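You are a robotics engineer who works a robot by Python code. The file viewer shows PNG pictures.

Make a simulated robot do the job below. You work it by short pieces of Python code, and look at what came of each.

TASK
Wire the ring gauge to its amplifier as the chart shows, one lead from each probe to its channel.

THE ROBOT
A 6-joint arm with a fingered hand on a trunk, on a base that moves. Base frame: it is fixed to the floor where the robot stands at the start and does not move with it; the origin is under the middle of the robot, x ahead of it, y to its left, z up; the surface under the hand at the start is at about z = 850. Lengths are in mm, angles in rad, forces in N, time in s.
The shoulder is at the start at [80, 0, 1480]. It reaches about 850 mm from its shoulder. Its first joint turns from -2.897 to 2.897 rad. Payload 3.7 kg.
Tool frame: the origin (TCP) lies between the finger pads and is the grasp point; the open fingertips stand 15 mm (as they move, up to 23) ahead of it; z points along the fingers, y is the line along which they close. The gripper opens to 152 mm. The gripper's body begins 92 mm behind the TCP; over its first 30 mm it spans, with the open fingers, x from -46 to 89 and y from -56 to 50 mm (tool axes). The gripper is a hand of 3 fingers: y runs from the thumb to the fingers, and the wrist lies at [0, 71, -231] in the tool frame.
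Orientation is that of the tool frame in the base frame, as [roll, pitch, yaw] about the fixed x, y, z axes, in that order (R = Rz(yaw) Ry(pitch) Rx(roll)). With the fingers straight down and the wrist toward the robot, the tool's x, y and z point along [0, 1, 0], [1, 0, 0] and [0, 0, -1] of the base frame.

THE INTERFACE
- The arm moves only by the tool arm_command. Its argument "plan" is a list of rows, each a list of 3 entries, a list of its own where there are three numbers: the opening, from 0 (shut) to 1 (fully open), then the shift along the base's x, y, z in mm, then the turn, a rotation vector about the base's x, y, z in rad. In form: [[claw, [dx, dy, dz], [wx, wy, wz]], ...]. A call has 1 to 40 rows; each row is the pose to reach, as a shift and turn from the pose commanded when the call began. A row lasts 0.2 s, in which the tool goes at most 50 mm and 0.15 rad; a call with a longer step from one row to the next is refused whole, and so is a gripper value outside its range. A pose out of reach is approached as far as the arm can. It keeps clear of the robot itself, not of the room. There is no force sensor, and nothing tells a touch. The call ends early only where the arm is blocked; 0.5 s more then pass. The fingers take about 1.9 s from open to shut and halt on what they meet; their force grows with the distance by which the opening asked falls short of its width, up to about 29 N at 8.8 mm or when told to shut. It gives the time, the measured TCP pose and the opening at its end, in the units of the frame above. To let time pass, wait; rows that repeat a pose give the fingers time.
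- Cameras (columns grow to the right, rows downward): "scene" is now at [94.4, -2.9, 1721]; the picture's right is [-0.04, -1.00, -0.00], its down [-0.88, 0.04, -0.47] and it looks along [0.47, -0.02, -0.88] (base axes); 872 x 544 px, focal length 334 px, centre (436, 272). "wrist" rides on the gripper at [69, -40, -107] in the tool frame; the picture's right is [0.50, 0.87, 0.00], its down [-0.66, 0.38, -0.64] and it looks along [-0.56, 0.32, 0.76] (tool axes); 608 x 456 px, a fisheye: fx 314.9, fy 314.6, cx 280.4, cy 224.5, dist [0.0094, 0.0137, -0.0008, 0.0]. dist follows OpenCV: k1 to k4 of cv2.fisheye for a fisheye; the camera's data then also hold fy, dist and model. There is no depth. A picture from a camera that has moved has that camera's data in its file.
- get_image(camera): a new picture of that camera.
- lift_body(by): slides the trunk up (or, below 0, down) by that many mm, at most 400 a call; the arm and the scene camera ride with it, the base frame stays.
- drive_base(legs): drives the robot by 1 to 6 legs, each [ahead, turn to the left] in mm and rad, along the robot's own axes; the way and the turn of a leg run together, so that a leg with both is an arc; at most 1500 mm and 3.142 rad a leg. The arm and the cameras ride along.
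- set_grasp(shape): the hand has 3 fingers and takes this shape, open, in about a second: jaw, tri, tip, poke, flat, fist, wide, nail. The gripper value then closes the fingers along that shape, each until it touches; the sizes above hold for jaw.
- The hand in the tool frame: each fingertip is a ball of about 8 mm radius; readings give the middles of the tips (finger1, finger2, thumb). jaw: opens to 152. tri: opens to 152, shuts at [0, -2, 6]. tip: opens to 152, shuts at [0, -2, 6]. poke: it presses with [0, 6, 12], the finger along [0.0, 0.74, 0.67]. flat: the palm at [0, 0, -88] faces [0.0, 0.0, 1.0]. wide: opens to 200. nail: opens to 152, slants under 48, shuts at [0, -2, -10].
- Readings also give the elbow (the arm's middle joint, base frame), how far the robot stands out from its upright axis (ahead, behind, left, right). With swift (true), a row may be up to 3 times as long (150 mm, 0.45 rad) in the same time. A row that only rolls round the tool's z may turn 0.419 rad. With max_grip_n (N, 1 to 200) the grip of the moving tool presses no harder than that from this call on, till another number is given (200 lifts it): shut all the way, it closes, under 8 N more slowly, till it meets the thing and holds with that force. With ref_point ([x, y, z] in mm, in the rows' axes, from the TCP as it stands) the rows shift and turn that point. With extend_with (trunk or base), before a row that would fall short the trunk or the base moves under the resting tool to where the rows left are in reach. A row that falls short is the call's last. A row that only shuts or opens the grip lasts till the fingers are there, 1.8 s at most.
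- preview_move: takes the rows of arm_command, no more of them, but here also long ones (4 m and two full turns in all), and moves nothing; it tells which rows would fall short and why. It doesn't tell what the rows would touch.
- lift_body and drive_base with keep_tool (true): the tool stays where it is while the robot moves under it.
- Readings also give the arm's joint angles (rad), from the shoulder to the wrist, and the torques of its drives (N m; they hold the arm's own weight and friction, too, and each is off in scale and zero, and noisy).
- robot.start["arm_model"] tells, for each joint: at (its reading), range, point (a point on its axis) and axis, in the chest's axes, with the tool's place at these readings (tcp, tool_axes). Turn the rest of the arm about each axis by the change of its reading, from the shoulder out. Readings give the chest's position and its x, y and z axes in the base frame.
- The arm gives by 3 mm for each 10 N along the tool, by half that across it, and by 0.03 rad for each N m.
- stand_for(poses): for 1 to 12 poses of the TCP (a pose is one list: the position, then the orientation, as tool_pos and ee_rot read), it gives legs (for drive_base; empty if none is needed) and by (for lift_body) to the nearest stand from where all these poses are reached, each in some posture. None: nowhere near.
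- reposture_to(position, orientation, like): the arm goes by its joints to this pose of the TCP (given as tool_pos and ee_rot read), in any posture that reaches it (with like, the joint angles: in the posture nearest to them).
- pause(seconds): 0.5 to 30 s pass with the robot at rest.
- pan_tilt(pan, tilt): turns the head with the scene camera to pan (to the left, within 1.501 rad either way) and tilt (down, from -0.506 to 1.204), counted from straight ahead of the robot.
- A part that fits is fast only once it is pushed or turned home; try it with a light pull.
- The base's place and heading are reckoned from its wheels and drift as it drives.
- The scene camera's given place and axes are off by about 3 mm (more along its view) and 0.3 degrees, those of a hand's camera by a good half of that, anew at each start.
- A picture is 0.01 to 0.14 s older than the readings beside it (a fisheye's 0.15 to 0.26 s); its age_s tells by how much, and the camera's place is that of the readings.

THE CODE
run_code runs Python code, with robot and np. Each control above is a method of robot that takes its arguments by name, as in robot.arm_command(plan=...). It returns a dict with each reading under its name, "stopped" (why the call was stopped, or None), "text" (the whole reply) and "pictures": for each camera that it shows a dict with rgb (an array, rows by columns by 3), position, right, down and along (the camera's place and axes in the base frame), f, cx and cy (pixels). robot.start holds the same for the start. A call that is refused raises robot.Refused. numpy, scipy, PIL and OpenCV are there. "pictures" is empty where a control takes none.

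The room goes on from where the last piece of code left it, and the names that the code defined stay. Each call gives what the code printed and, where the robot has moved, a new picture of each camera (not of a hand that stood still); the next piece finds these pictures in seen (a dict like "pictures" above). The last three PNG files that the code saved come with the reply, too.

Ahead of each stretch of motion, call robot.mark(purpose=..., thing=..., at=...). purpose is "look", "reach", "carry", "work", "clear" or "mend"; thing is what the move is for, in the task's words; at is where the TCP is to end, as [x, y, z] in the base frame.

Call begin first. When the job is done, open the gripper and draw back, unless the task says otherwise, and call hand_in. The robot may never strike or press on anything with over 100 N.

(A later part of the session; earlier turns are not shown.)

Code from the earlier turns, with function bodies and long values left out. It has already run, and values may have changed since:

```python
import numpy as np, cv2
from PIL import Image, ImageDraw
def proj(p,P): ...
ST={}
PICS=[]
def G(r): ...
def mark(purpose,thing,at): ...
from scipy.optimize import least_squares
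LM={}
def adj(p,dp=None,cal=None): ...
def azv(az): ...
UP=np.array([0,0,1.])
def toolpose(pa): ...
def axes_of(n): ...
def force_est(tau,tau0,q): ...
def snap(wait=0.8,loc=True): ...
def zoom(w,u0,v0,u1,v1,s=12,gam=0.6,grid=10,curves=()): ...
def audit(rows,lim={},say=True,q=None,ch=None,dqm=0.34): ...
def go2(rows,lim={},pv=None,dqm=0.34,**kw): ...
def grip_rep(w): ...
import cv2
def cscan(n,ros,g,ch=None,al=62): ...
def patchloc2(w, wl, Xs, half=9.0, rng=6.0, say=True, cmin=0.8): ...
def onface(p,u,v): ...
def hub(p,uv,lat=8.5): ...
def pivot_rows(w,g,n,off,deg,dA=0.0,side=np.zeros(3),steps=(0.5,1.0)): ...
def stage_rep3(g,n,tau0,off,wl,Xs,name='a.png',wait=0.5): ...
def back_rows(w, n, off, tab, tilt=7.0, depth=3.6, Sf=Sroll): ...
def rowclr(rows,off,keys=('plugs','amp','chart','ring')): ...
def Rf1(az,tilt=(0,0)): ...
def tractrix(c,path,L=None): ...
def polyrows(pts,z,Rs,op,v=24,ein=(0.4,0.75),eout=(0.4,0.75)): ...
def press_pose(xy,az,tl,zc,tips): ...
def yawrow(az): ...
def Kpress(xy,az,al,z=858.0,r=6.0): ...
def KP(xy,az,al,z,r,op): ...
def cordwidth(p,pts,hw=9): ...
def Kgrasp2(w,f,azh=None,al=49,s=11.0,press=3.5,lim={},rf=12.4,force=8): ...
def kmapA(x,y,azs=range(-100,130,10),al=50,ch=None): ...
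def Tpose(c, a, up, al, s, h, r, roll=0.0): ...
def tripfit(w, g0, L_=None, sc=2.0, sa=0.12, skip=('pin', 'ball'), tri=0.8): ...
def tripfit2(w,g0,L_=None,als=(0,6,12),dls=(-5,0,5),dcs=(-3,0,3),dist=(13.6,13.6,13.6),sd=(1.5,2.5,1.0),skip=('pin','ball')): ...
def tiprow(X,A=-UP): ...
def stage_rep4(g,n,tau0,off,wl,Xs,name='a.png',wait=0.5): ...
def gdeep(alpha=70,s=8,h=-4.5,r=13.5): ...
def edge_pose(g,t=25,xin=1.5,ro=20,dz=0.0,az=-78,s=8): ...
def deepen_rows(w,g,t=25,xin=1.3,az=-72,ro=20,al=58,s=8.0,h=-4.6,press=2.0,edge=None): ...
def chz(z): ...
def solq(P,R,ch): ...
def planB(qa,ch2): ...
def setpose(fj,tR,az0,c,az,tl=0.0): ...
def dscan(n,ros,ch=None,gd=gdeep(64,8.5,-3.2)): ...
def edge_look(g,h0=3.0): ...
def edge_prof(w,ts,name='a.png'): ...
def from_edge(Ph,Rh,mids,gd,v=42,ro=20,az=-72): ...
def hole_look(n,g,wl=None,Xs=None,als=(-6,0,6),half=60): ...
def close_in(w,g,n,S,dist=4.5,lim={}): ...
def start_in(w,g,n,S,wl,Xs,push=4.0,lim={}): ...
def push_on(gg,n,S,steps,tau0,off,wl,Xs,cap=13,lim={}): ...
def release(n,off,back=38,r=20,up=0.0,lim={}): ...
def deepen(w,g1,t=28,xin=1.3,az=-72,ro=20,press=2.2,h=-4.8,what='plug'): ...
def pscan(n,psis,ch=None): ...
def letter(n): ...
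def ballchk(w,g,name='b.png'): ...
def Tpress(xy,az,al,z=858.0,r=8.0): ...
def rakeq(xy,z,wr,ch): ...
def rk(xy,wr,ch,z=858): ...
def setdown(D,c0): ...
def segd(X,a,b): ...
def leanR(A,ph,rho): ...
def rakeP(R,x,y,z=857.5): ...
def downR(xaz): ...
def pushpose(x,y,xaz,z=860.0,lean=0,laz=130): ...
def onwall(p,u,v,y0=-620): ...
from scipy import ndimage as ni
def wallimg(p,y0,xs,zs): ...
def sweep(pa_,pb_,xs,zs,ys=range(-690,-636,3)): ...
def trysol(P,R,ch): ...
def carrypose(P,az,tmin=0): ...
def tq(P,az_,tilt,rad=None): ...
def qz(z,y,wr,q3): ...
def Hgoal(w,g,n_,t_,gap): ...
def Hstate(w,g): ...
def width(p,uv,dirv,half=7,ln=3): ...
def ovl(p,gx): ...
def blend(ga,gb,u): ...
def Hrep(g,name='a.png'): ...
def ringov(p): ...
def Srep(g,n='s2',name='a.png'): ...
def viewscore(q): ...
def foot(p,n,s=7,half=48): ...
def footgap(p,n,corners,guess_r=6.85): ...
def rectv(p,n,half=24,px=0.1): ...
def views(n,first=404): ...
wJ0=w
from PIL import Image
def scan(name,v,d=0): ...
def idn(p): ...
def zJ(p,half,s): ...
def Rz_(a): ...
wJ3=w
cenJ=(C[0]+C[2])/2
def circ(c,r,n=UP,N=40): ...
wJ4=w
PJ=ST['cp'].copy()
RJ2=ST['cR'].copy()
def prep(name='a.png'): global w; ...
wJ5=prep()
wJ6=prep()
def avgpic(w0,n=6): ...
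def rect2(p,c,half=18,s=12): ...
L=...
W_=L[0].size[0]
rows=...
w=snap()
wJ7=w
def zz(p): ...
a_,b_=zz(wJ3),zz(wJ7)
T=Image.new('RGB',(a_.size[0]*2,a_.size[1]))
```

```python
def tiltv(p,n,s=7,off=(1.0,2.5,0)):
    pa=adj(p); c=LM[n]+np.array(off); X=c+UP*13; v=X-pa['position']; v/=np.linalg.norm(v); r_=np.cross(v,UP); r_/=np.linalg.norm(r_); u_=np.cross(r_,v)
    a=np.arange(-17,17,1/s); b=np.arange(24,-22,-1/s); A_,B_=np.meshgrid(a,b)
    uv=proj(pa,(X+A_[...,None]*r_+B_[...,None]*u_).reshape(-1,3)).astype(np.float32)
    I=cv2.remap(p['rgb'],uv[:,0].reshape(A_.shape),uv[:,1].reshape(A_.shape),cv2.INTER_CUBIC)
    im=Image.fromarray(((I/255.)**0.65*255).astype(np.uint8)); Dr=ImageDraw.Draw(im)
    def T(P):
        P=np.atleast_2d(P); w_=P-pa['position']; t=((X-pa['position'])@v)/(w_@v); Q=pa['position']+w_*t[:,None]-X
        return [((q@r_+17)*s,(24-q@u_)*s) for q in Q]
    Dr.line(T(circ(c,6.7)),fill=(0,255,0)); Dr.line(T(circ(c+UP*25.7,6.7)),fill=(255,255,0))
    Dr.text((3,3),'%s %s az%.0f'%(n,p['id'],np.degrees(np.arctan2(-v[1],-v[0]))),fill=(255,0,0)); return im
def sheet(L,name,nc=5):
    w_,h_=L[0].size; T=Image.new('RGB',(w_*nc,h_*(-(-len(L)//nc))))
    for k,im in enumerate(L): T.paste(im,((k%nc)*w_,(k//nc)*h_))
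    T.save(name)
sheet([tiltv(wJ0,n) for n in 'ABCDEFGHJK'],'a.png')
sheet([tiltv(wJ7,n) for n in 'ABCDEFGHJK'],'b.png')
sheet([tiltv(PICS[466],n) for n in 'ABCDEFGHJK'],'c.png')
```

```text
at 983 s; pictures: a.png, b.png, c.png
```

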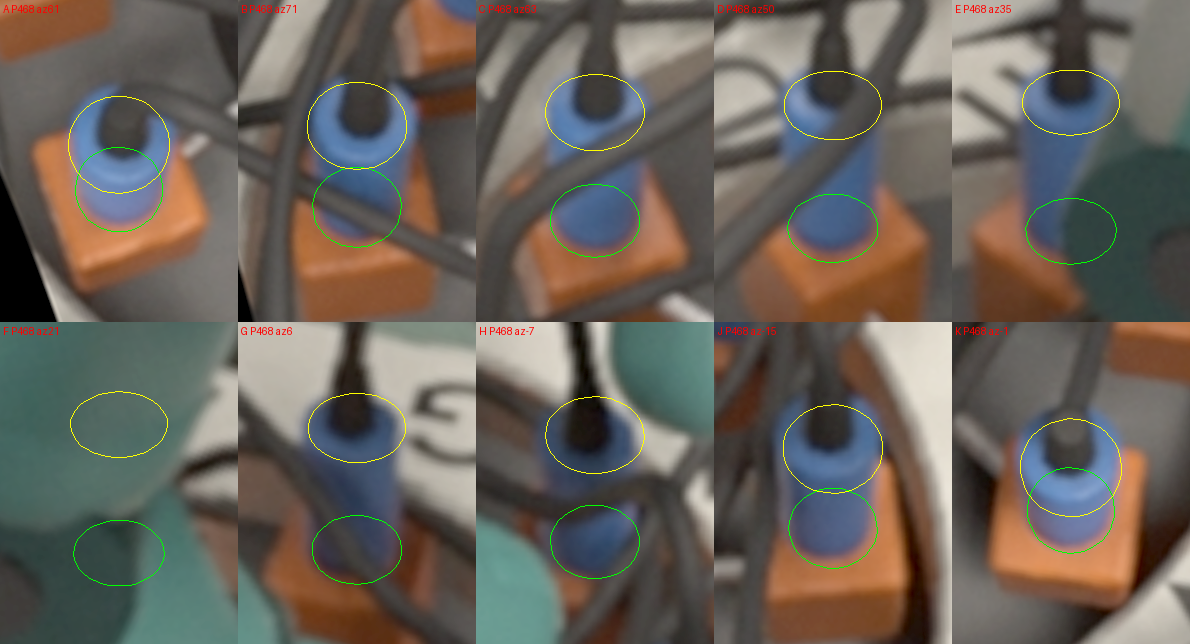

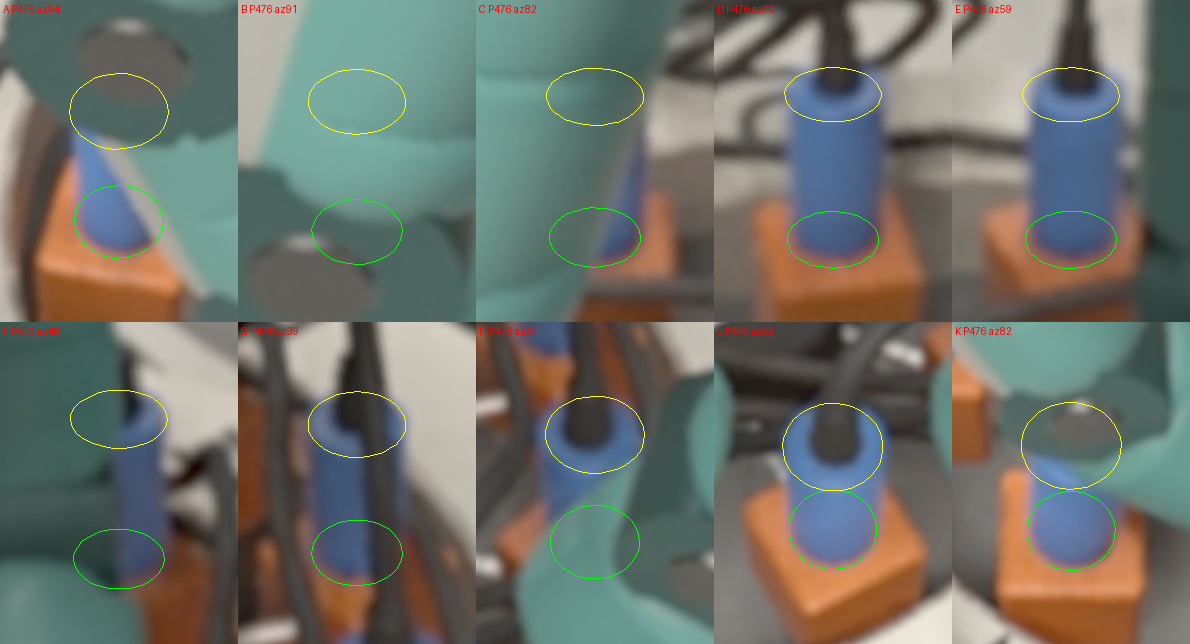

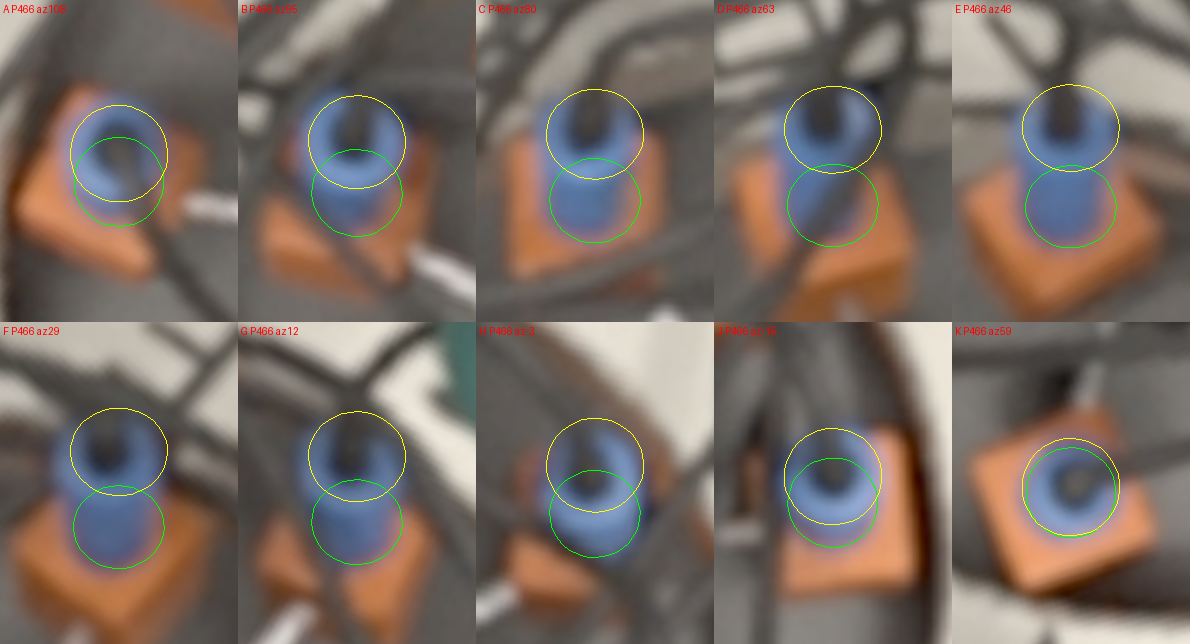

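```python
def lean(p,n,off=(1.0,2.5,0),RF=6.3,RS=3.55):
    pa=adj(p); c=LM[n]+np.array(off); I=ni.gaussian_filter(p['rgb'].astype(float),(0.5,0.5,0))
    Q=(I[...,2]-I[...,0])/(I.sum(2)/3+10); Bm=I[...,2]
    v=pa['position']-c; a0=np.arctan2(v[1],v[0]); out={}
    smp=lambda M,X:(lambda uv:ni.map_coordinates(M,[uv[:,1],uv[:,0]],order=3,mode='nearest'))(proj(pa,X))
    cF=c.copy()
    for it in range(3):
        pts=[]
        for a in a0+np.radians(np.arange(-85,86,8.5)):
            rr=np.arange(3.5,9.3,0.05); X=cF+rr[:,None]*azv(a); q=smp(Q,X); hi,lo=q[:20].mean(),q[-12:].mean()
            if hi>0.3 and lo<-0.45: pts.append(X[np.argmax(q<(hi+lo)/2)])
        if len(pts)<7: return None
        pts=np.array(pts); r=least_squares(lambda x:np.linalg.norm(pts[:,:2]-x,axis=1)-RF,cF[:2],loss='soft_l1',f_scale=0.15); cF[:2]=r.x
    out['F']=pts; out['rF']=np.sqrt(np.mean(r.fun**2))
    cR=cF+UP*25.7
    for it in range(4):
        pts=[]
        for a in a0+np.radians(np.arange(-85,86,8.5)):
            rr=np.arange(0.5,6.0,0.05); X=cR+rr[:,None]*azv(a); q=smp(Bm,X); lo,hi=q[:40].min(),q[50:].max(); qq=smp(Q,X[[q[50:].argmax()+50]])[0]
            if hi>lo*1.7 and qq>0.3:
                k=q[:40].argmin(); pts.append(X[k+np.argmax(q[k:]>(hi+lo)/2)])
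        if len(pts)<7: return None
        pts=np.array(pts); r=least_squares(lambda x:np.linalg.norm(pts[:,:2]-x,axis=1)-RS,cR[:2],loss='soft_l1',f_scale=0.15); cR[:2]=r.x
    out['S']=pts; out['rS']=np.sqrt(np.mean(r.fun**2)); e=(cR-cF)*[1,1,0]
    out.update(e=e,lat=e@azv(a0+np.pi/2),away=-e@azv(a0),az=np.degrees(a0),el=np.degrees(np.arctan2(v[2],np.hypot(*v[:2]))),dist=np.linalg.norm(v),cF=cF,cR=cR)
    return out
def leanrep(ids,names='ABCDEFGHJK'):
    for n in names:
        for i_ in ids:
            p=PICS[i_]
            if p['rgb'].shape[0]!=456: continue
            try: o=lean(p,n)
            except Exception as ex: o=None
            if o and o['rF']<0.35 and o['rS']<0.35: print(n,i_,'az %4.0f el %2.0f d %3.0f  lat %5.2f away %5.2f  e %s  n %d %d rms %.2f %.2f'%(o['az'],o['el'],o['dist'],o['lat'],o['away'],np.round(o['e'][:2],2),len(o['F']),len(o['S']),o['rF'],o['rS']))
print(len(PICS)); leanrep(range(453,len(PICS)))
```

```text
477
A 453 az   60 el 68 d 170  lat  0.32 away  0.39  e [-0.47 -0.18]  n 21 21 rms 0.10 0.05
A 466 az  108 el 81 d 322  lat  1.08 away -0.33  e [-1.13 -0.02]  n 14 12 rms 0.11 0.19
A 468 az   61 el 77 d 184  lat  0.35 away  0.53  e [-0.56 -0.3 ]  n 21 21 rms 0.14 0.04
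A 469 az   66 el 74 d 160  lat  0.35 away  0.38  e [-0.48 -0.2 ]  n 21 21 rms 0.14 0.06
A 470 az   66 el 75 d 160  lat  0.35 away  0.36  e [-0.47 -0.19]  n 21 21 rms 0.14 0.05
A 471 az   63 el 74 d 159  lat  0.37 away  0.55  e [-0.58 -0.32]  n 21 21 rms 0.17 0.09
A 473 az   94 el 51 d 195  lat  0.61 away  0.12  e [-0.6  -0.16]  n 19 15 rms 0.06 0.16
A 474 az   94 el 51 d 194  lat  0.48 away  0.07  e [-0.47 -0.11]  n 18 15 rms 0.06 0.11
A 475 az   94 el 51 d 191  lat  0.60 away  0.01  e [-0.6  -0.06]  n 18 13 rms 0.08 0.11
B 466 az   95 el 74 d 331  lat  1.21 away  0.46  e [-1.16 -0.57]  n 19 21 rms 0.16 0.31
B 468 az   71 el 65 d 198  lat  0.59 away  0.58  e [-0.74 -0.37]  n 7 21 rms 0.09 0.03
B 470 az   73 el 61 d 176  lat  0.43 away  0.38  e [-0.53 -0.24]  n 9 21 rms 0.12 0.04
B 471 az   72 el 61 d 175  lat  0.89 away  0.34  e [-0.95 -0.05]  n 10 21 rms 0.21 0.07
C 453 az   62 el 47 d 215  lat  0.36 away  0.07  e [-0.35  0.1 ]  n 21 14 rms 0.12 0.22
C 466 az   80 el 69 d 341  lat  0.56 away  0.05  e [-0.56  0.05]  n 21 21 rms 0.10 0.30
C 468 az   63 el 55 d 218  lat  0.27 away  0.59  e [-0.51 -0.4 ]  n 21 21 rms 0.11 0.12
D 468 az   50 el 49 d 236  lat -0.08 away  0.89  e [-0.52 -0.73]  n 20 12 rms 0.07 0.08
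D 472 az   71 el 38 d 272  lat  0.41 away  0.54  e [-0.57 -0.37]  n 21 20 rms 0.13 0.16
D 473 az   71 el 35 d 263  lat  0.38 away  0.59  e [-0.55 -0.43]  n 21 19 rms 0.10 0.08
D 474 az   71 el 35 d 262  lat  0.52 away  0.42  e [-0.63 -0.22]  n 21 20 rms 0.14 0.12
D 475 az   71 el 35 d 260  lat  0.46 away  0.39  e [-0.57 -0.21]  n 21 20 rms 0.11 0.07
E 466 az   46 el 65 d 351  lat  0.12 away  0.79  e [-0.63 -0.48]  n 21 21 rms 0.07 0.32
E 469 az   36 el 42 d 229  lat -0.09 away  0.54  e [-0.38 -0.39]  n 21 21 rms 0.08 0.07
E 470 az   36 el 43 d 228  lat -0.05 away  0.55  e [-0.41 -0.36]  n 21 21 rms 0.09 0.09
E 471 az   36 el 42 d 228  lat  0.09 away  0.64  e [-0.57 -0.3 ]  n 21 21 rms 0.07 0.08
E 472 az   59 el 39 d 271  lat  0.42 away  0.78  e [-0.76 -0.45]  n 21 19 rms 0.22 0.20
E 473 az   59 el 35 d 262  lat  0.34 away  0.55  e [-0.58 -0.3 ]  n 21 20 rms 0.20 0.16
E 474 az   59 el 35 d 261  lat  0.08 away  0.11  e [-0.12 -0.05]  n 19 20 rms 0.26 0.15
E 475 az   59 el 35 d 258  lat  0.46 away -0.25  e [-0.26  0.45]  n 18 20 rms 0.20 0.18
F 466 az   29 el 66 d 348  lat -0.61 away  0.10  e [ 0.21 -0.58]  n 21 21 rms 0.09 0.24
F 474 az   48 el 38 d 245  lat -1.12 away -0.18  e [ 0.95 -0.62]  n 7 8 rms 0.17 0.13
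G 466 az   12 el 70 d 340  lat -0.02 away  0.25  e [-0.24 -0.07]  n 19 21 rms 0.11 0.34
G 470 az    7 el 46 d 215  lat -0.65 away  0.22  e [-0.14 -0.67]  n 9 20 rms 0.08 0.12
G 471 az    7 el 45 d 216  lat -0.69 away  0.25  e [-0.17 -0.71]  n 14 21 rms 0.23 0.11
H 453 az    2 el 50 d 206  lat -0.31 away -0.64  e [ 0.65 -0.29]  n 10 21 rms 0.10 0.22
J 453 az   -1 el 60 d 182  lat  0.37 away  1.41  e [-1.4  0.4]  n 21 21 rms 0.16 0.10
J 466 az  -15 el 82 d 322  lat -0.21 away  1.02  e [-1.04  0.06]  n 17 21 rms 0.08 0.19
J 468 az  -15 el 66 d 196  lat  0.03 away  1.30  e [-1.25  0.36]  n 19 21 rms 0.06 0.07
J 471 az  -14 el 62 d 173  lat -0.22 away  2.22  e [-2.21  0.32]  n 20 21 rms 0.14 0.04
J 472 az   52 el 65 d 187  lat  1.43 away  0.85  e [-1.65  0.2 ]  n 21 21 rms 0.10 0.03
J 476 az   52 el 64 d 188  lat  0.22 away -0.08  e [-0.12  0.2 ]  n 21 21 rms 0.09 0.05
K 453 az   19 el 71 d 167  lat  0.58 away  1.48  e [-1.59  0.08]  n 21 21 rms 0.11 0.06
K 468 az   -1 el 77 d 183  lat -0.07 away  1.53  e [-1.53 -0.04]  n 21 21 rms 0.13 0.04
K 469 az    2 el 76 d 159  lat  0.09 away  1.46  e [-1.47  0.04]  n 21 21 rms 0.11 0.05
K 470 az    1 el 76 d 159  lat  0.09 away  1.46  e [-1.46  0.07]  n 21 21 rms 0.12 0.05
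K 471 az    0 el 75 d 158  lat  0.00 away  1.61  e [-1.61 -0.01]  n 21 21 rms 0.18 0.07
K 473 az   82 el 60 d 174  lat  1.51 away  0.21  e [-1.53 -0.01]  n 21 15 rms 0.11 0.07
K 474 az   82 el 60 d 172  lat  1.67 away -0.14  e [-1.64  0.37]  n 21 12 rms 0.07 0.09
K 475 az   83 el 60 d 170  lat  1.59 away -0.26  e [-1.54  0.46]  n 21 11 rms 0.08 0.09
at 983 s; pictures: none, as the robot has not moved
```

```python
import time as _t
t0=_t.time(); HIST={n:[] for n in 'ABCDEFGHJK'}
for i_,p in enumerate(PICS):
    if p['rgb'].shape[0]!=456: continue
    try: pa=adj(p)
    except Exception: continue
    for n in 'ABCDEFGHJK':
        c=LM[n]+UP*13; v=c-pa['position']
        if np.linalg.norm(v)>270 or -v[2]/np.linalg.norm(v)<0.5: continue
        uv=proj(pa,c[None])[0]
        if not(25<uv[0]<580 and 20<uv[1]<360): continue
        px=p['rgb'][int(uv[1]),int(uv[0])].astype(float)
        if px[2]<px[0]*1.3 or px[2]<px[1]*1.2: continue
        try: o=lean(p,n)
        except Exception: o=None
        if o and o['rF']<0.22 and o['rS']<0.16 and len(o['F'])>=12 and len(o['S'])>=13: HIST[n].append((i_,o))
for n in HIST:
    print(n,' | '.join('%d az%.0f(%.1f,%.1f)'%(i_,o['az'],o['e'][0],o['e'][1]) for i_,o in HIST[n]))
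print(_t.time()-t0)
```

```text
A 114 az-71(1.2,-0.3) | 116 az-66(0.8,0.1) | 123 az-79(1.1,0.2) | 124 az-76(0.4,0.5) | 125 az-77(0.0,0.6) | 346 az-95(0.3,-0.3) | 447 az75(-0.5,-0.0) | 449 az79(-0.5,-0.2) | 450 az77(-0.5,-0.2) | 451 az76(-0.6,-0.3) | 452 az77(-0.6,-0.2) | 453 az60(-0.5,-0.2) | 471 az63(-0.6,-0.3) | 473 az94(-0.6,-0.2) | 474 az94(-0.5,-0.1) | 475 az94(-0.6,-0.1)
B 332 az-85(-0.0,0.3) | 337 az-81(0.2,0.7) | 366 az-80(0.1,0.5) | 367 az-79(0.0,0.7) | 371 az-79(0.3,0.3) | 447 az78(-0.8,0.4)
C 439 az54(-0.4,0.0) | 447 az69(-0.5,0.2) | 449 az70(-0.7,-0.3) | 450 az69(-0.5,0.1)
D 439 az35(-0.4,-0.7) | 441 az37(-0.5,-0.5) | 473 az71(-0.6,-0.4) | 474 az71(-0.6,-0.2) | 475 az71(-0.6,-0.2)
E 469 az36(-0.4,-0.4) | 470 az36(-0.4,-0.4) | 471 az36(-0.6,-0.3) | 473 az59(-0.6,-0.3)
F 
G 175 az-12(-0.5,-0.4) | 181 az-13(-0.2,-0.0) | 206 az-28(-0.1,-0.4) | 226 az-13(-0.0,-0.3)
H 
J 298 az-72(0.5,0.2) | 447 az5(-0.6,1.3) | 449 az5(-0.9,1.2) | 450 az6(-1.2,1.0) | 451 az6(-2.3,0.7) | 452 az5(-2.3,0.7) | 453 az-1(-1.4,0.4) | 468 az-15(-1.2,0.4) | 471 az-14(-2.2,0.3) | 472 az52(-1.7,0.2) | 476 az52(-0.1,0.2)
K 173 az-58(-0.3,-0.4) | 276 az-40(-0.8,-0.1) | 447 az36(-1.5,0.2) | 449 az38(-1.6,0.1) | 450 az38(-1.6,0.1) | 451 az37(-1.7,0.1) | 452 az37(-1.7,0.1) | 453 az19(-1.6,0.1) | 468 az-1(-1.5,-0.0) | 469 az2(-1.5,0.0) | 470 az1(-1.5,0.1) | 471 az0(-1.6,-0.0) | 473 az82(-1.5,-0.0)
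295.2272319793701
at 983 s; pictures: none, as the robot has not moved
```

```python
Image.fromarray(PICS[464]['rgb']).resize((1216,912),Image.LANCZOS).save('a.png')
Image.fromarray(PICS[459]['rgb']).resize((1216,912),Image.LANCZOS).save('b.png')
Image.fromarray(PICS[466]['rgb']).resize((1216,912),Image.LANCZOS).save('c.png')
print({k:np.round(v,1).tolist() for k,v in LM.items()})
```

```text
{'A': [550.1, 244.7, 896.2], 'B': [543.5, 202.0, 896.2], 'C': [513.1, 171.4, 896.3], 'D': [470.6, 164.5, 896.3], 'E': [432.0, 184.1, 896.2], 'F': [412.1, 222.5, 896.3], 'G': [418.7, 265.1, 896.3], 'H': [449.1, 296.0, 896.2], 'J': [491.8, 302.5, 896.2], 'K': [530.0, 282.8, 896.3], 'L7': [648.1, -43.2, 855.4], 'L8': [632.3, 183.4, 856.1], 'L9': [570.2, 46.1, 856.3], 'ampBR': [649.4, 13.6, 851.2], 'ampTBL': [862.6, 344.8, 1009.9], 'ampTBR': [834.0, 2.4, 1017.0], 'ampTR': [648.0, 13.8, 1007.6], 'chartTL': [511.4, -89.0, 1102.2], 'chartTR': [486.5, -502.6, 1116.1], 'plate': [579.0, 97.0, 872.2], 's1': [670.1, 330.2, 944.1], 's2': [667.9, 298.4, 944.1], 's3': [665.7, 266.5, 944.1], 's4': [663.5, 234.6, 944.1], 's5': [661.3, 202.7, 944.1], 's6': [659.2, 170.9, 944.1], 's7': [657.0, 139.0, 944.1], 's8': [654.8, 107.1, 944.1], 's9': [652.6, 75.2, 944.1], 's10': [650.4, 43.3, 944.1]}
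at 983 s; pictures: a.png, b.png, c.png
```

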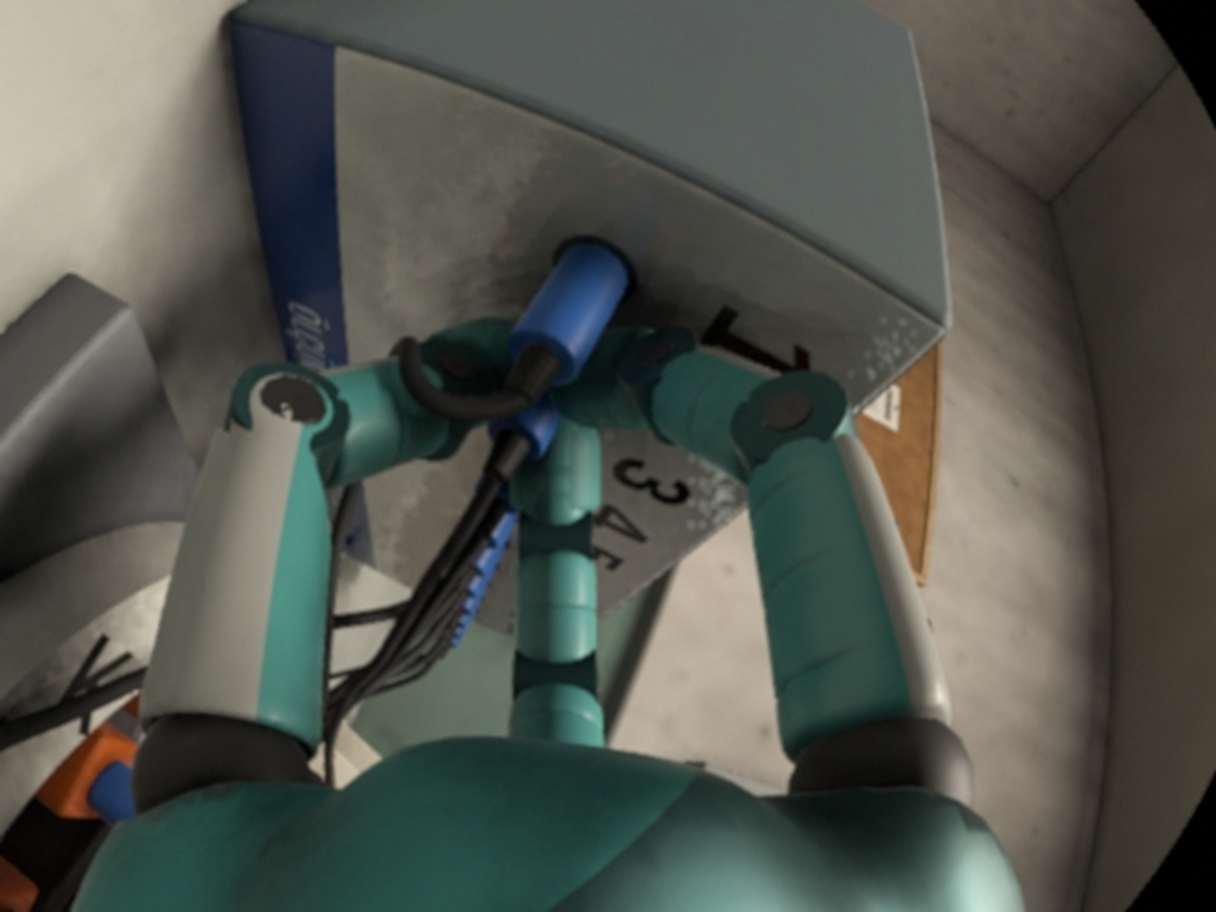

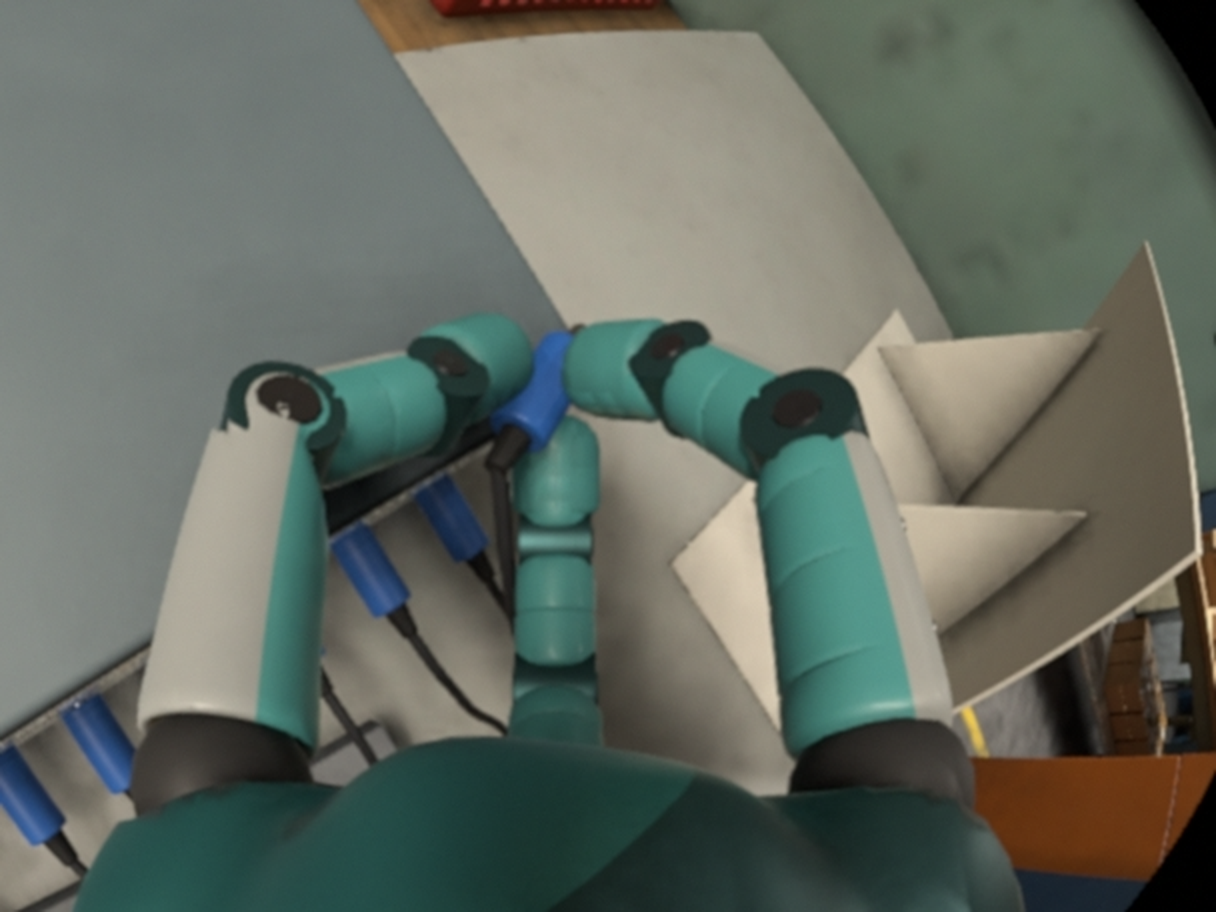

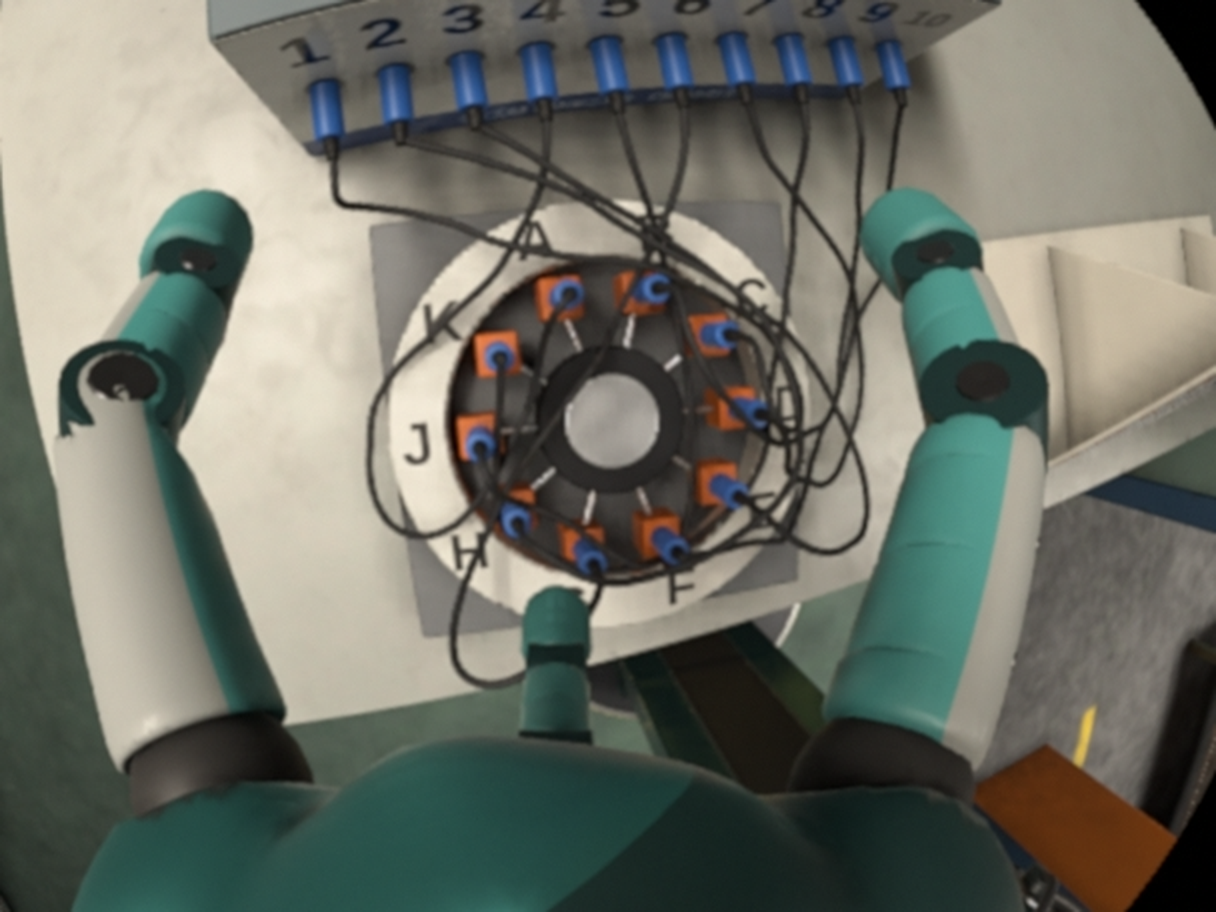

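```python
def sidelean(p,n,Q=None):
    pa=adj(p); A_=axes_of(n)[2]; c=LM[n]+(np.array([1,2.5,0]) if n[0]!='s' else 0)
    if Q is None:
        I=ni.gaussian_filter(p['rgb'].astype(float),(0.5,0.5,0)); Q=(I[...,2]-I[...,1]*0.5-I[...,0]*0.5)/(I.sum(2)/3+10)
    v=c+A_*13-pa['position']; dist=np.linalg.norm(v); v/=dist; w_=np.cross(A_,v); sn=np.linalg.norm(w_); w_/=sn
    uv=proj(pa,np.array([c,c+A_*25.7]))
    if uv.min()<8 or uv[:,0].max()>600 or uv[:,1].max()>448 or sn<0.4: return None
    ss=np.arange(1,25.1,1.0); rr=np.arange(-13,13,0.05); pts=[]
    for s_ in ss:
        X=c+A_*s_+rr[:,None]*w_; uv=proj(pa,X); q=ni.map_coordinates(Q,[uv[:,1],uv[:,0]],order=1,mode='nearest')
        hi=np.percentile(q[160:360],75)
        if hi<0.35: continue
        o=[]
        for sg in (1,-1):
            qq=q[::sg]; r_=rr[::sg]; lo=np.median(qq[:50]) if True else 0
            k=np.argmax(qq>hi*0.6); lo=qq[max(k-55,0)]
            if lo>hi*0.35 or k<20: break
            k0=max(k-55,0); k=k0+np.argmax(qq[k0:]>(lo+np.max(qq[k:k+50]))/2); o.append(r_[k])
        if len(o)==2 and 11.3<o[1]-o[0]<15: pts.append((s_,(o[0]+o[1])/2,o[1]-o[0]))
    if len(pts)<12: return None
    pts=np.array(pts); 
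    if np.ptp(pts[:,0])<15: return None
    r=least_squares(lambda x:x[0]+x[1]*pts[:,0]/25.7-pts[:,1],[0,0],loss='soft_l1',f_scale=0.1)
    return dict(lean=r.x[1],c0=r.x[0],rms=np.sqrt(np.mean(r.fun**2)),n=len(pts),w=w_,dist=dist,wd=pts[:,2].mean())
SN=['s%d'%k for k in range(1,11)]
res={}
for i_ in [447,449,450,451,452,453,455,456,457,458,459,460,461,462,463,464,465,466,468,469,471,472,473,474,475,476]:
    p=PICS[i_]
    if p['rgb'].shape[0]!=456: continue
    I=ni.gaussian_filter(p['rgb'].astype(float),(0.5,0.5,0)); Q=(I[...,2]-I[...,1]*0.5-I[...,0]*0.5)/(I.sum(2)/3+10)
    for n in SN+list('ABCDEFGHJK'):
        o=sidelean(p,n,Q)
        if o and o['rms']<0.2: res.setdefault(n,[]).append((i_,o))
for n in SN+list('ABCDEFGHJK'):
    print(n,' | '.join('%d w%s %.2f'%(i_,np.round(o['w'],1).tolist(),o['lean']) for i_,o in res.get(n,[])))
```

```text
s1 460 w[-0.0, -0.2, 1.0] -0.52 | 461 w[-0.0, -0.1, 1.0] -0.39 | 463 w[-0.0, -0.1, 1.0] -0.46 | 464 w[-0.0, -0.1, 1.0] -0.56 | 465 w[-0.0, -0.3, 1.0] -0.84 | 466 w[-0.1, -1.0, -0.2] -0.19
s2 466 w[-0.1, -1.0, -0.1] -1.25 | 472 w[-0.1, -0.9, 0.5] -1.08
s3 466 w[-0.1, -1.0, 0.1] -0.04 | 472 w[-0.1, -0.8, 0.6] 0.16 | 476 w[-0.1, -0.8, 0.6] 0.18
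s4 466 w[-0.1, -1.0, 0.2] -0.89 | 472 w[-0.0, -0.7, 0.7] -1.08 | 476 w[-0.0, -0.7, 0.7] -1.04
s5 457 w[-0.1, -0.9, -0.4] 0.61 | 466 w[-0.1, -1.0, 0.3] -0.15
s6 457 w[-0.1, -0.9, -0.3] -0.11 | 458 w[-0.1, -1.0, -0.3] -0.54 | 459 w[-0.1, -1.0, -0.3] -0.55 | 466 w[-0.1, -0.9, 0.4] -0.76
s7 466 w[-0.1, -0.9, 0.5] -0.05
s8 466 w[-0.1, -0.8, 0.5] -0.42
s9 457 w[-0.1, -1.0, 0.1] -0.17 | 458 w[-0.1, -1.0, 0.2] -0.04 | 459 w[-0.1, -1.0, 0.2] -0.20 | 466 w[-0.1, -0.8, 0.6] -0.25
s10 458 w[-0.1, -0.9, 0.4] 0.23 | 459 w[-0.1, -0.9, 0.4] 0.03 | 466 w[-0.1, -0.7, 0.7] -0.01
A 447 w[1.0, -0.3, 0.0] -0.45 | 449 w[1.0, -0.2, 0.0] -0.57 | 450 w[1.0, -0.2, 0.0] -0.42 | 451 w[1.0, -0.2, 0.0] -0.45 | 452 w[1.0, -0.2, 0.0] -0.48 | 453 w[0.9, -0.5, 0.0] -0.22
B 468 w[0.9, -0.3, 0.0] -0.09
C 447 w[0.9, -0.4, 0.0] -0.48 | 449 w[0.9, -0.3, 0.0] -0.38 | 450 w[0.9, -0.4, 0.0] -0.15 | 451 w[0.9, -0.4, 0.0] -0.16 | 452 w[0.9, -0.4, 0.0] -0.02 | 453 w[0.9, -0.5, 0.0] -0.81 | 471 w[0.9, -0.5, 0.0] -0.78
D 447 w[0.8, -0.6, 0.0] -0.09 | 449 w[0.8, -0.5, 0.0] -0.04 | 469 w[0.8, -0.6, 0.0] -0.30 | 471 w[0.8, -0.6, 0.0] 0.23 | 472 w[0.9, -0.3, 0.0] 0.05 | 473 w[0.9, -0.3, 0.0] -0.36 | 474 w[0.9, -0.3, 0.0] -0.17 | 475 w[0.9, -0.3, 0.0] -0.26 | 476 w[0.9, -0.3, 0.0] -0.22
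E 469 w[0.6, -0.8, 0.0] -0.04 | 471 w[0.6, -0.8, 0.0] -0.09 | 472 w[0.9, -0.5, 0.0] -0.49 | 473 w[0.9, -0.5, 0.0] -0.06 | 474 w[0.9, -0.5, 0.0] -0.19 | 475 w[0.9, -0.5, 0.0] -0.29 | 476 w[0.9, -0.5, 0.0] -0.63
F 449 w[0.5, -0.9, 0.0] 0.46
G 
H 453 w[0.0, -1.0, 0.0] 0.17
J 447 w[0.1, -1.0, 0.0] -2.00 | 449 w[0.1, -1.0, 0.0] -1.86 | 450 w[0.1, -1.0, 0.0] -1.44 | 451 w[0.1, -1.0, 0.0] -1.33 | 452 w[0.1, -1.0, 0.0] -1.37 | 453 w[-0.0, -1.0, 0.0] -1.09 | 468 w[-0.3, -1.0, 0.0] 0.15 | 471 w[-0.2, -1.0, 0.0] 0.42 | 472 w[0.8, -0.6, 0.0] -1.09 | 476 w[0.8, -0.6, 0.0] -0.31
K 450 w[0.6, -0.8, 0.0] -1.01 | 451 w[0.6, -0.8, 0.0] -1.02 | 452 w[0.6, -0.8, 0.0] -1.06 | 473 w[1.0, -0.1, 0.0] -0.34 | 474 w[1.0, -0.1, 0.0] -0.30
at 983 s; pictures: none, as the robot has not moved
```

```python
def rowimg(p,s=4.0,z=0.0,t0=-20,t1=308):
    pa=adj(p); A_=axes_of('s1')[2]; T_=(LM['s10']-LM['s1']); T_/=np.linalg.norm(T_)
    a=np.arange(t0,t1,1/s); b=np.arange(-10,48,1/s); AA,BB=np.meshgrid(a,b)
    uv=proj(pa,(LM['s1']+UP*z+AA[...,None]*T_+BB[...,None]*A_).reshape(-1,3)).astype(np.float32)
    I=cv2.remap(p['rgb'],uv[:,0].reshape(AA.shape),uv[:,1].reshape(AA.shape),cv2.INTER_CUBIC)
    im=Image.fromarray(((I/255.)**0.65*255).astype(np.uint8)); Dr=ImageDraw.Draw(im)
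    for k in range(10):
        x=(k*31.96-t0)*s
        for y in (0,25.7): Dr.line([(x-12*s,(y+10)*s),(x-9*s,(y+10)*s)],fill=(255,255,0))
    Dr.text((3,3),str(p['id']),fill=(255,0,0)); return im
L=[rowimg(PICS[i_]) for i_ in (466,459,457,472,476)]
sheet(L,'a.png',nc=1)
```

```text
at 983 s; pictures: a.png
```

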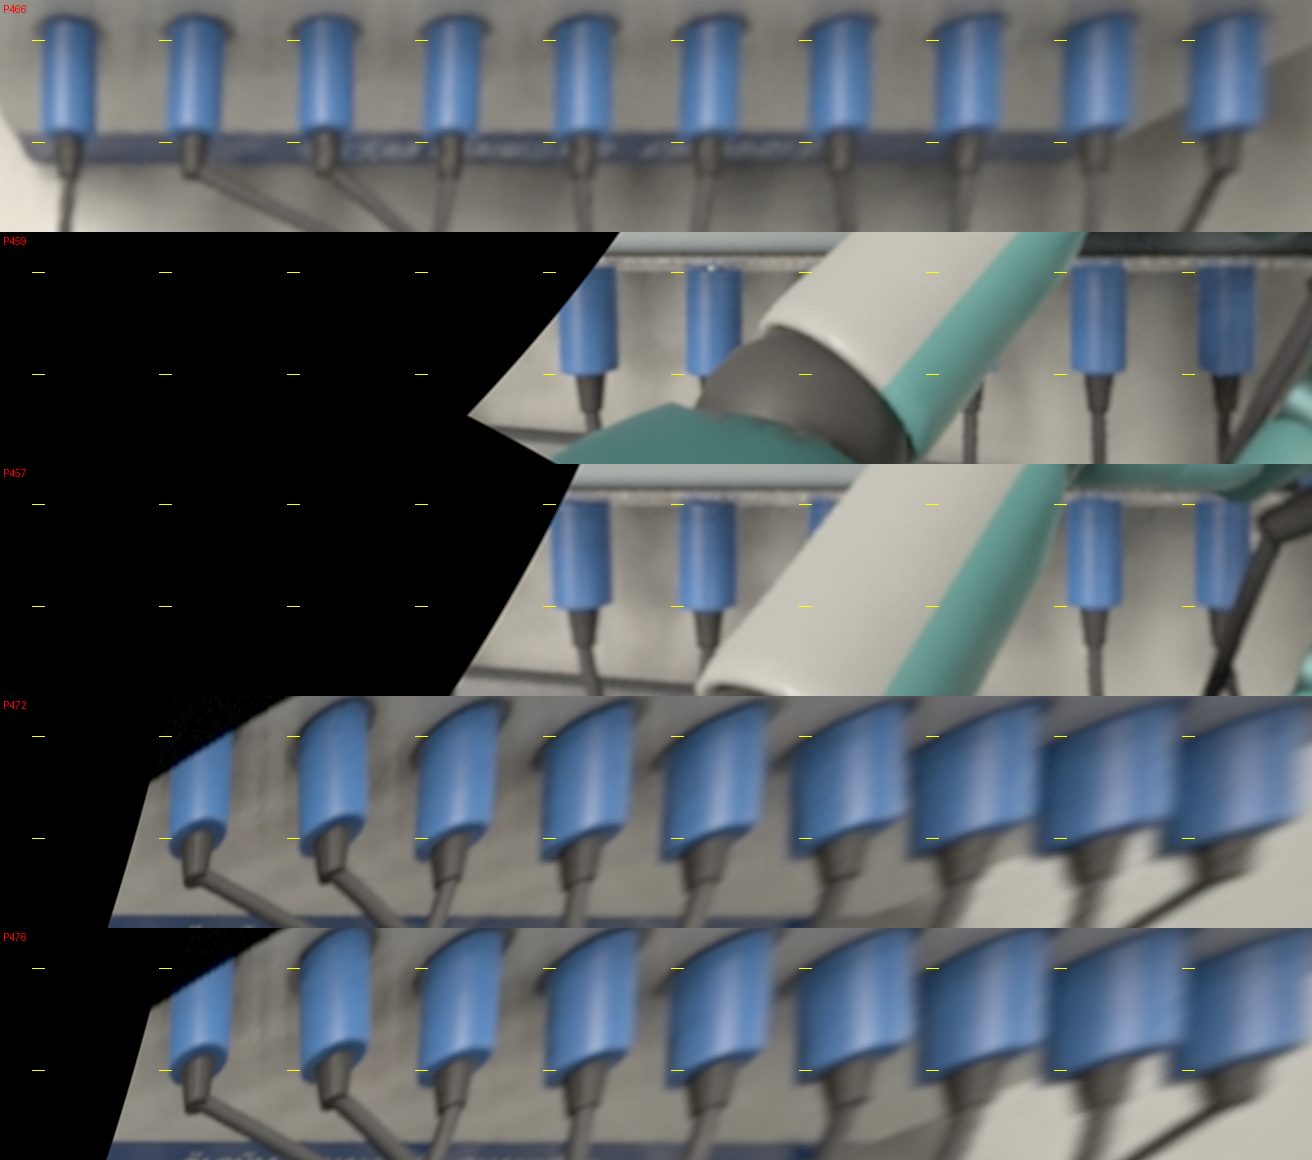

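```python
oJ=lean(wJ7,'J'); print('J',oJ['cF'],oJ['cR'])
for p in (wJ4,wJ5,wJ6):
    o=lean(p,'K'); print('K',o['cF'],o['cR'],toolpose(adj(p))[0])
oK=lean(wJ4,'K')
dJK=(oK['cF']+oK['e']*0.4-oJ['cF'])*[1,1,0]; print(dJK,LM['K']-LM['J'])
PK=PJ+[0.3,-0.4,0]+dJK; P0=ST['cp'].copy(); PKh=PK+UP*20
rows=[(P0+(PKh-P0)*f_+UP*z_,RJ2,G(21)) for f_,z_ in ((0.15,5),(0.5,7),(0.85,5),(1,0))]
audit(rows+[(PK,RJ2,G(19)),(PK-UP*8,RJ2,G(12))],{'plugs':-15,'ring':-12})
```

```text
J [492.45 304.73 896.25] [492.32 304.93 921.95]
K [530.72 284.98 896.26] [529.2  284.97 921.96] [492.6  306.13 937.62]
K [530.84 285.15 896.26] [529.2  285.52 921.96] [493.26 305.85 935.63]
K [530.42 285.34 896.26] [528.88 285.8  921.96] [492.83 304.77 933.56]
[ 37.66 -19.76   0.  ] [ 38.25 -19.73   0.01]
rows 6 q end [-0.35  0.44  1.42  0.73 -1.84  1.7 ] q5 -1.93..-1.84 q6 1.70..1.85 elbow 0.79 {'ring': (19, 27, 5), 'plugs': (-4, 17, 5)}
at 983 s; pictures: none, as the robot has not moved
```

```python
mark('mend','plug in probe K',PK-UP*10)
go2(rows,{'plugs':0},pv=False,max_grip_n=12)
w=snap(); wK0=w; grip_rep(w); patchloc2(w,wJ7,[letter('J'),letter('K')],cmin=0.8)
wK0['rgb']=avgpic(wK0,4).round().astype(np.uint8)
pa=adj(w); tp,tR=toolpose(pa); print(ST['cp'],ST['p'],tp); print(tp+w['tips']@tR.T)
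leanrep([len(PICS)-1]); oK=lean(wK0,'K'); print(oK['cF'],oK['cR'])
m=proj(pa,oK['cR'][None])[0]
zoom(w,m[0]-65,m[1]-55,m[0]+65,m[1]+75,s=7).save('a.png')
```

```text
rows 4 q end [-0.35  0.45  1.5   0.75 -1.91  1.76] q5 -1.93..-1.91 q6 1.76..1.85 elbow 0.79 {'plugs': (17, 27, 0)}
gap 26.1 r [20.84 22.3  21.3 ] z [6.7 6.  6.3] half 18.76
[495.3 330.3 894.2] corr 1.00 [1.25 0.  ]
[549.  303.3 894.3] corr 0.91 [0.25 0.  ]
loc ['_0', '_1'] [-0.24  0.08  0.49] [0.1 1.  0.2] res [0.59 0.33]
[531.18 286.48 955.84] [530.9 285.8 958.4] [531.23 285.5  957.73]
[[552.   283.83 951.01]
 [517.62 267.83 951.76]
 [522.68 305.01 951.4 ]]
C 477 az   69 el 42 d 254  lat  0.70 away  0.27  e [-0.75  0.  ]  n 21 20 rms 0.23 0.15
D 477 az   59 el 39 d 273  lat  0.18 away  0.63  e [-0.48 -0.45]  n 21 18 rms 0.10 0.11
F 477 az   37 el 39 d 270  lat -0.75 away  0.19  e [ 0.3  -0.72]  n 21 18 rms 0.08 0.15
G 477 az   27 el 43 d 249  lat -0.13 away  0.47  e [-0.36 -0.33]  n 11 20 rms 0.19 0.15
K 477 az   52 el 65 d 190  lat  1.19 away  0.70  e [-1.37  0.17]  n 21 21 rms 0.09 0.04
[531.02 285.36 896.26] [529.65 285.54 921.96]
at 984 s; pictures: scene, wrist, a.png
```

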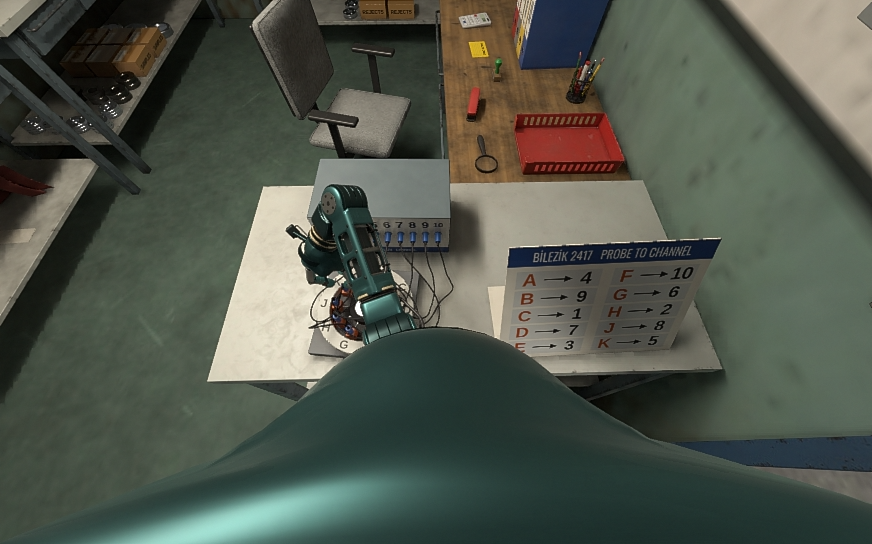

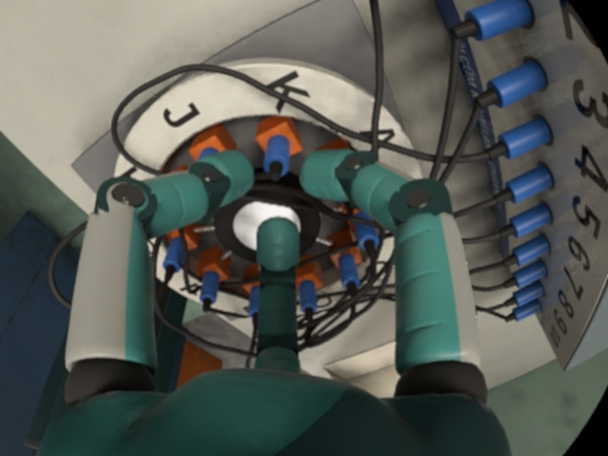

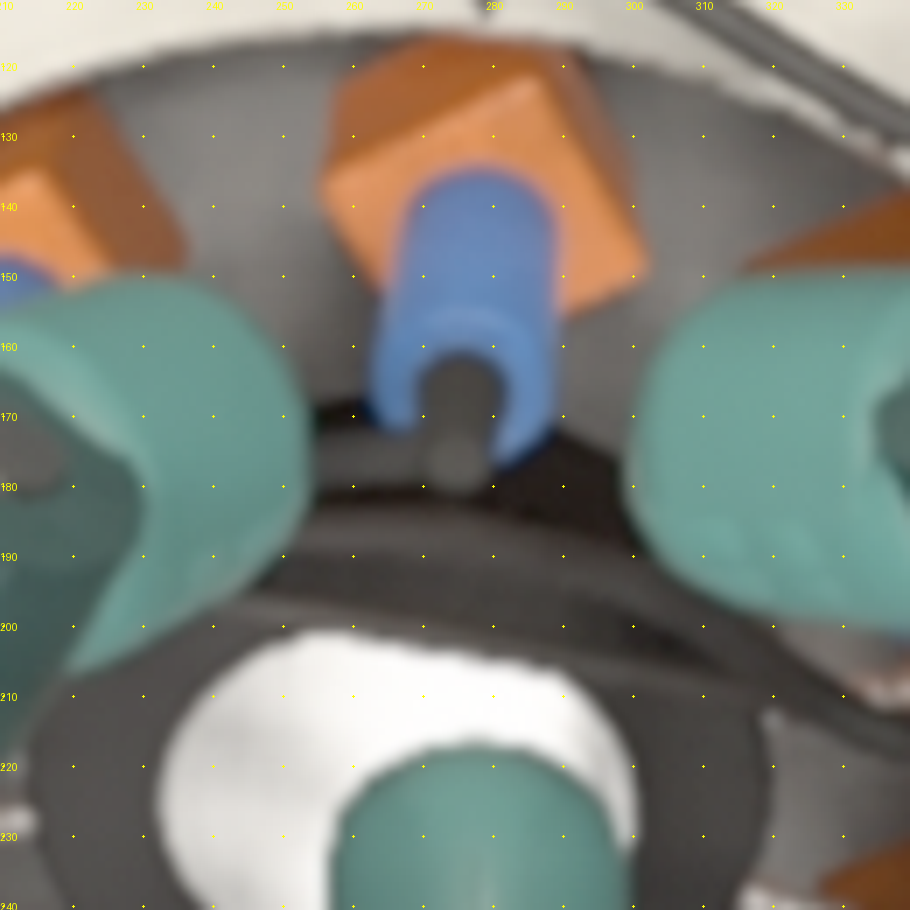

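```python
PK=ST['cp']-UP*20+[-0.2,0,0]
rows=[(PK+UP*11,RJ2,G(20)),(PK+UP*3,RJ2,G(19)),(PK-UP*1.2,RJ2,G(18)),(PK-UP*1.2,RJ2,G(11.8))]
go2(rows,{'plugs':-15,'ring':-12},pv=False,max_grip_n=14)
w=snap(); wK1=w; tau0=ST['r']['joint torques']; grip_rep(w)
def prepK(name='a.png',new=True):
    global w
    if new: w=snap(); grip_rep(w)
    patchloc2(w,wK0,[letter('J'),letter('K')],cmin=0.8,say=False)
    pa=adj(w); tp,tR=toolpose(pa); print('cmd',ST['cp'],'read',ST['p'],'cam',tp); print('tips',(tp+w['tips']@tR.T).mean(0))
    print('force',force_est(ST['r']['joint torques'],tau0,ST['q']))
    c=oK['cF']; m=proj(pa,c[None])[0]
    zoom(w,m[0]-55,m[1]-40,m[0]+55,m[1]+70,s=8,curves=[(proj(pa,circ(c,6.3)),(0,255,0))]).save(name); return w
_=prepK(new=False)
```

```text
rows 4 q end [-0.35  0.44  1.44  0.73 -1.86  1.71] q5 -1.89..-1.86 q6 1.71..1.74 elbow 0.84 {'ring': (26, 27, 2), 'plugs': (-4, 17, 3)}
gap 8.1 r [ 8.24 10.44  9.52] z [4.  5.1 4.9] half 8.82
cmd [530.98 286.48 934.64] read [531.4 284.8 936.5] cam [531.53 285.03 936.72]
tips [531.12 284.74 932.06]
force [0. 0. 0.]
at 986 s; pictures: scene, wrist, a.png
```

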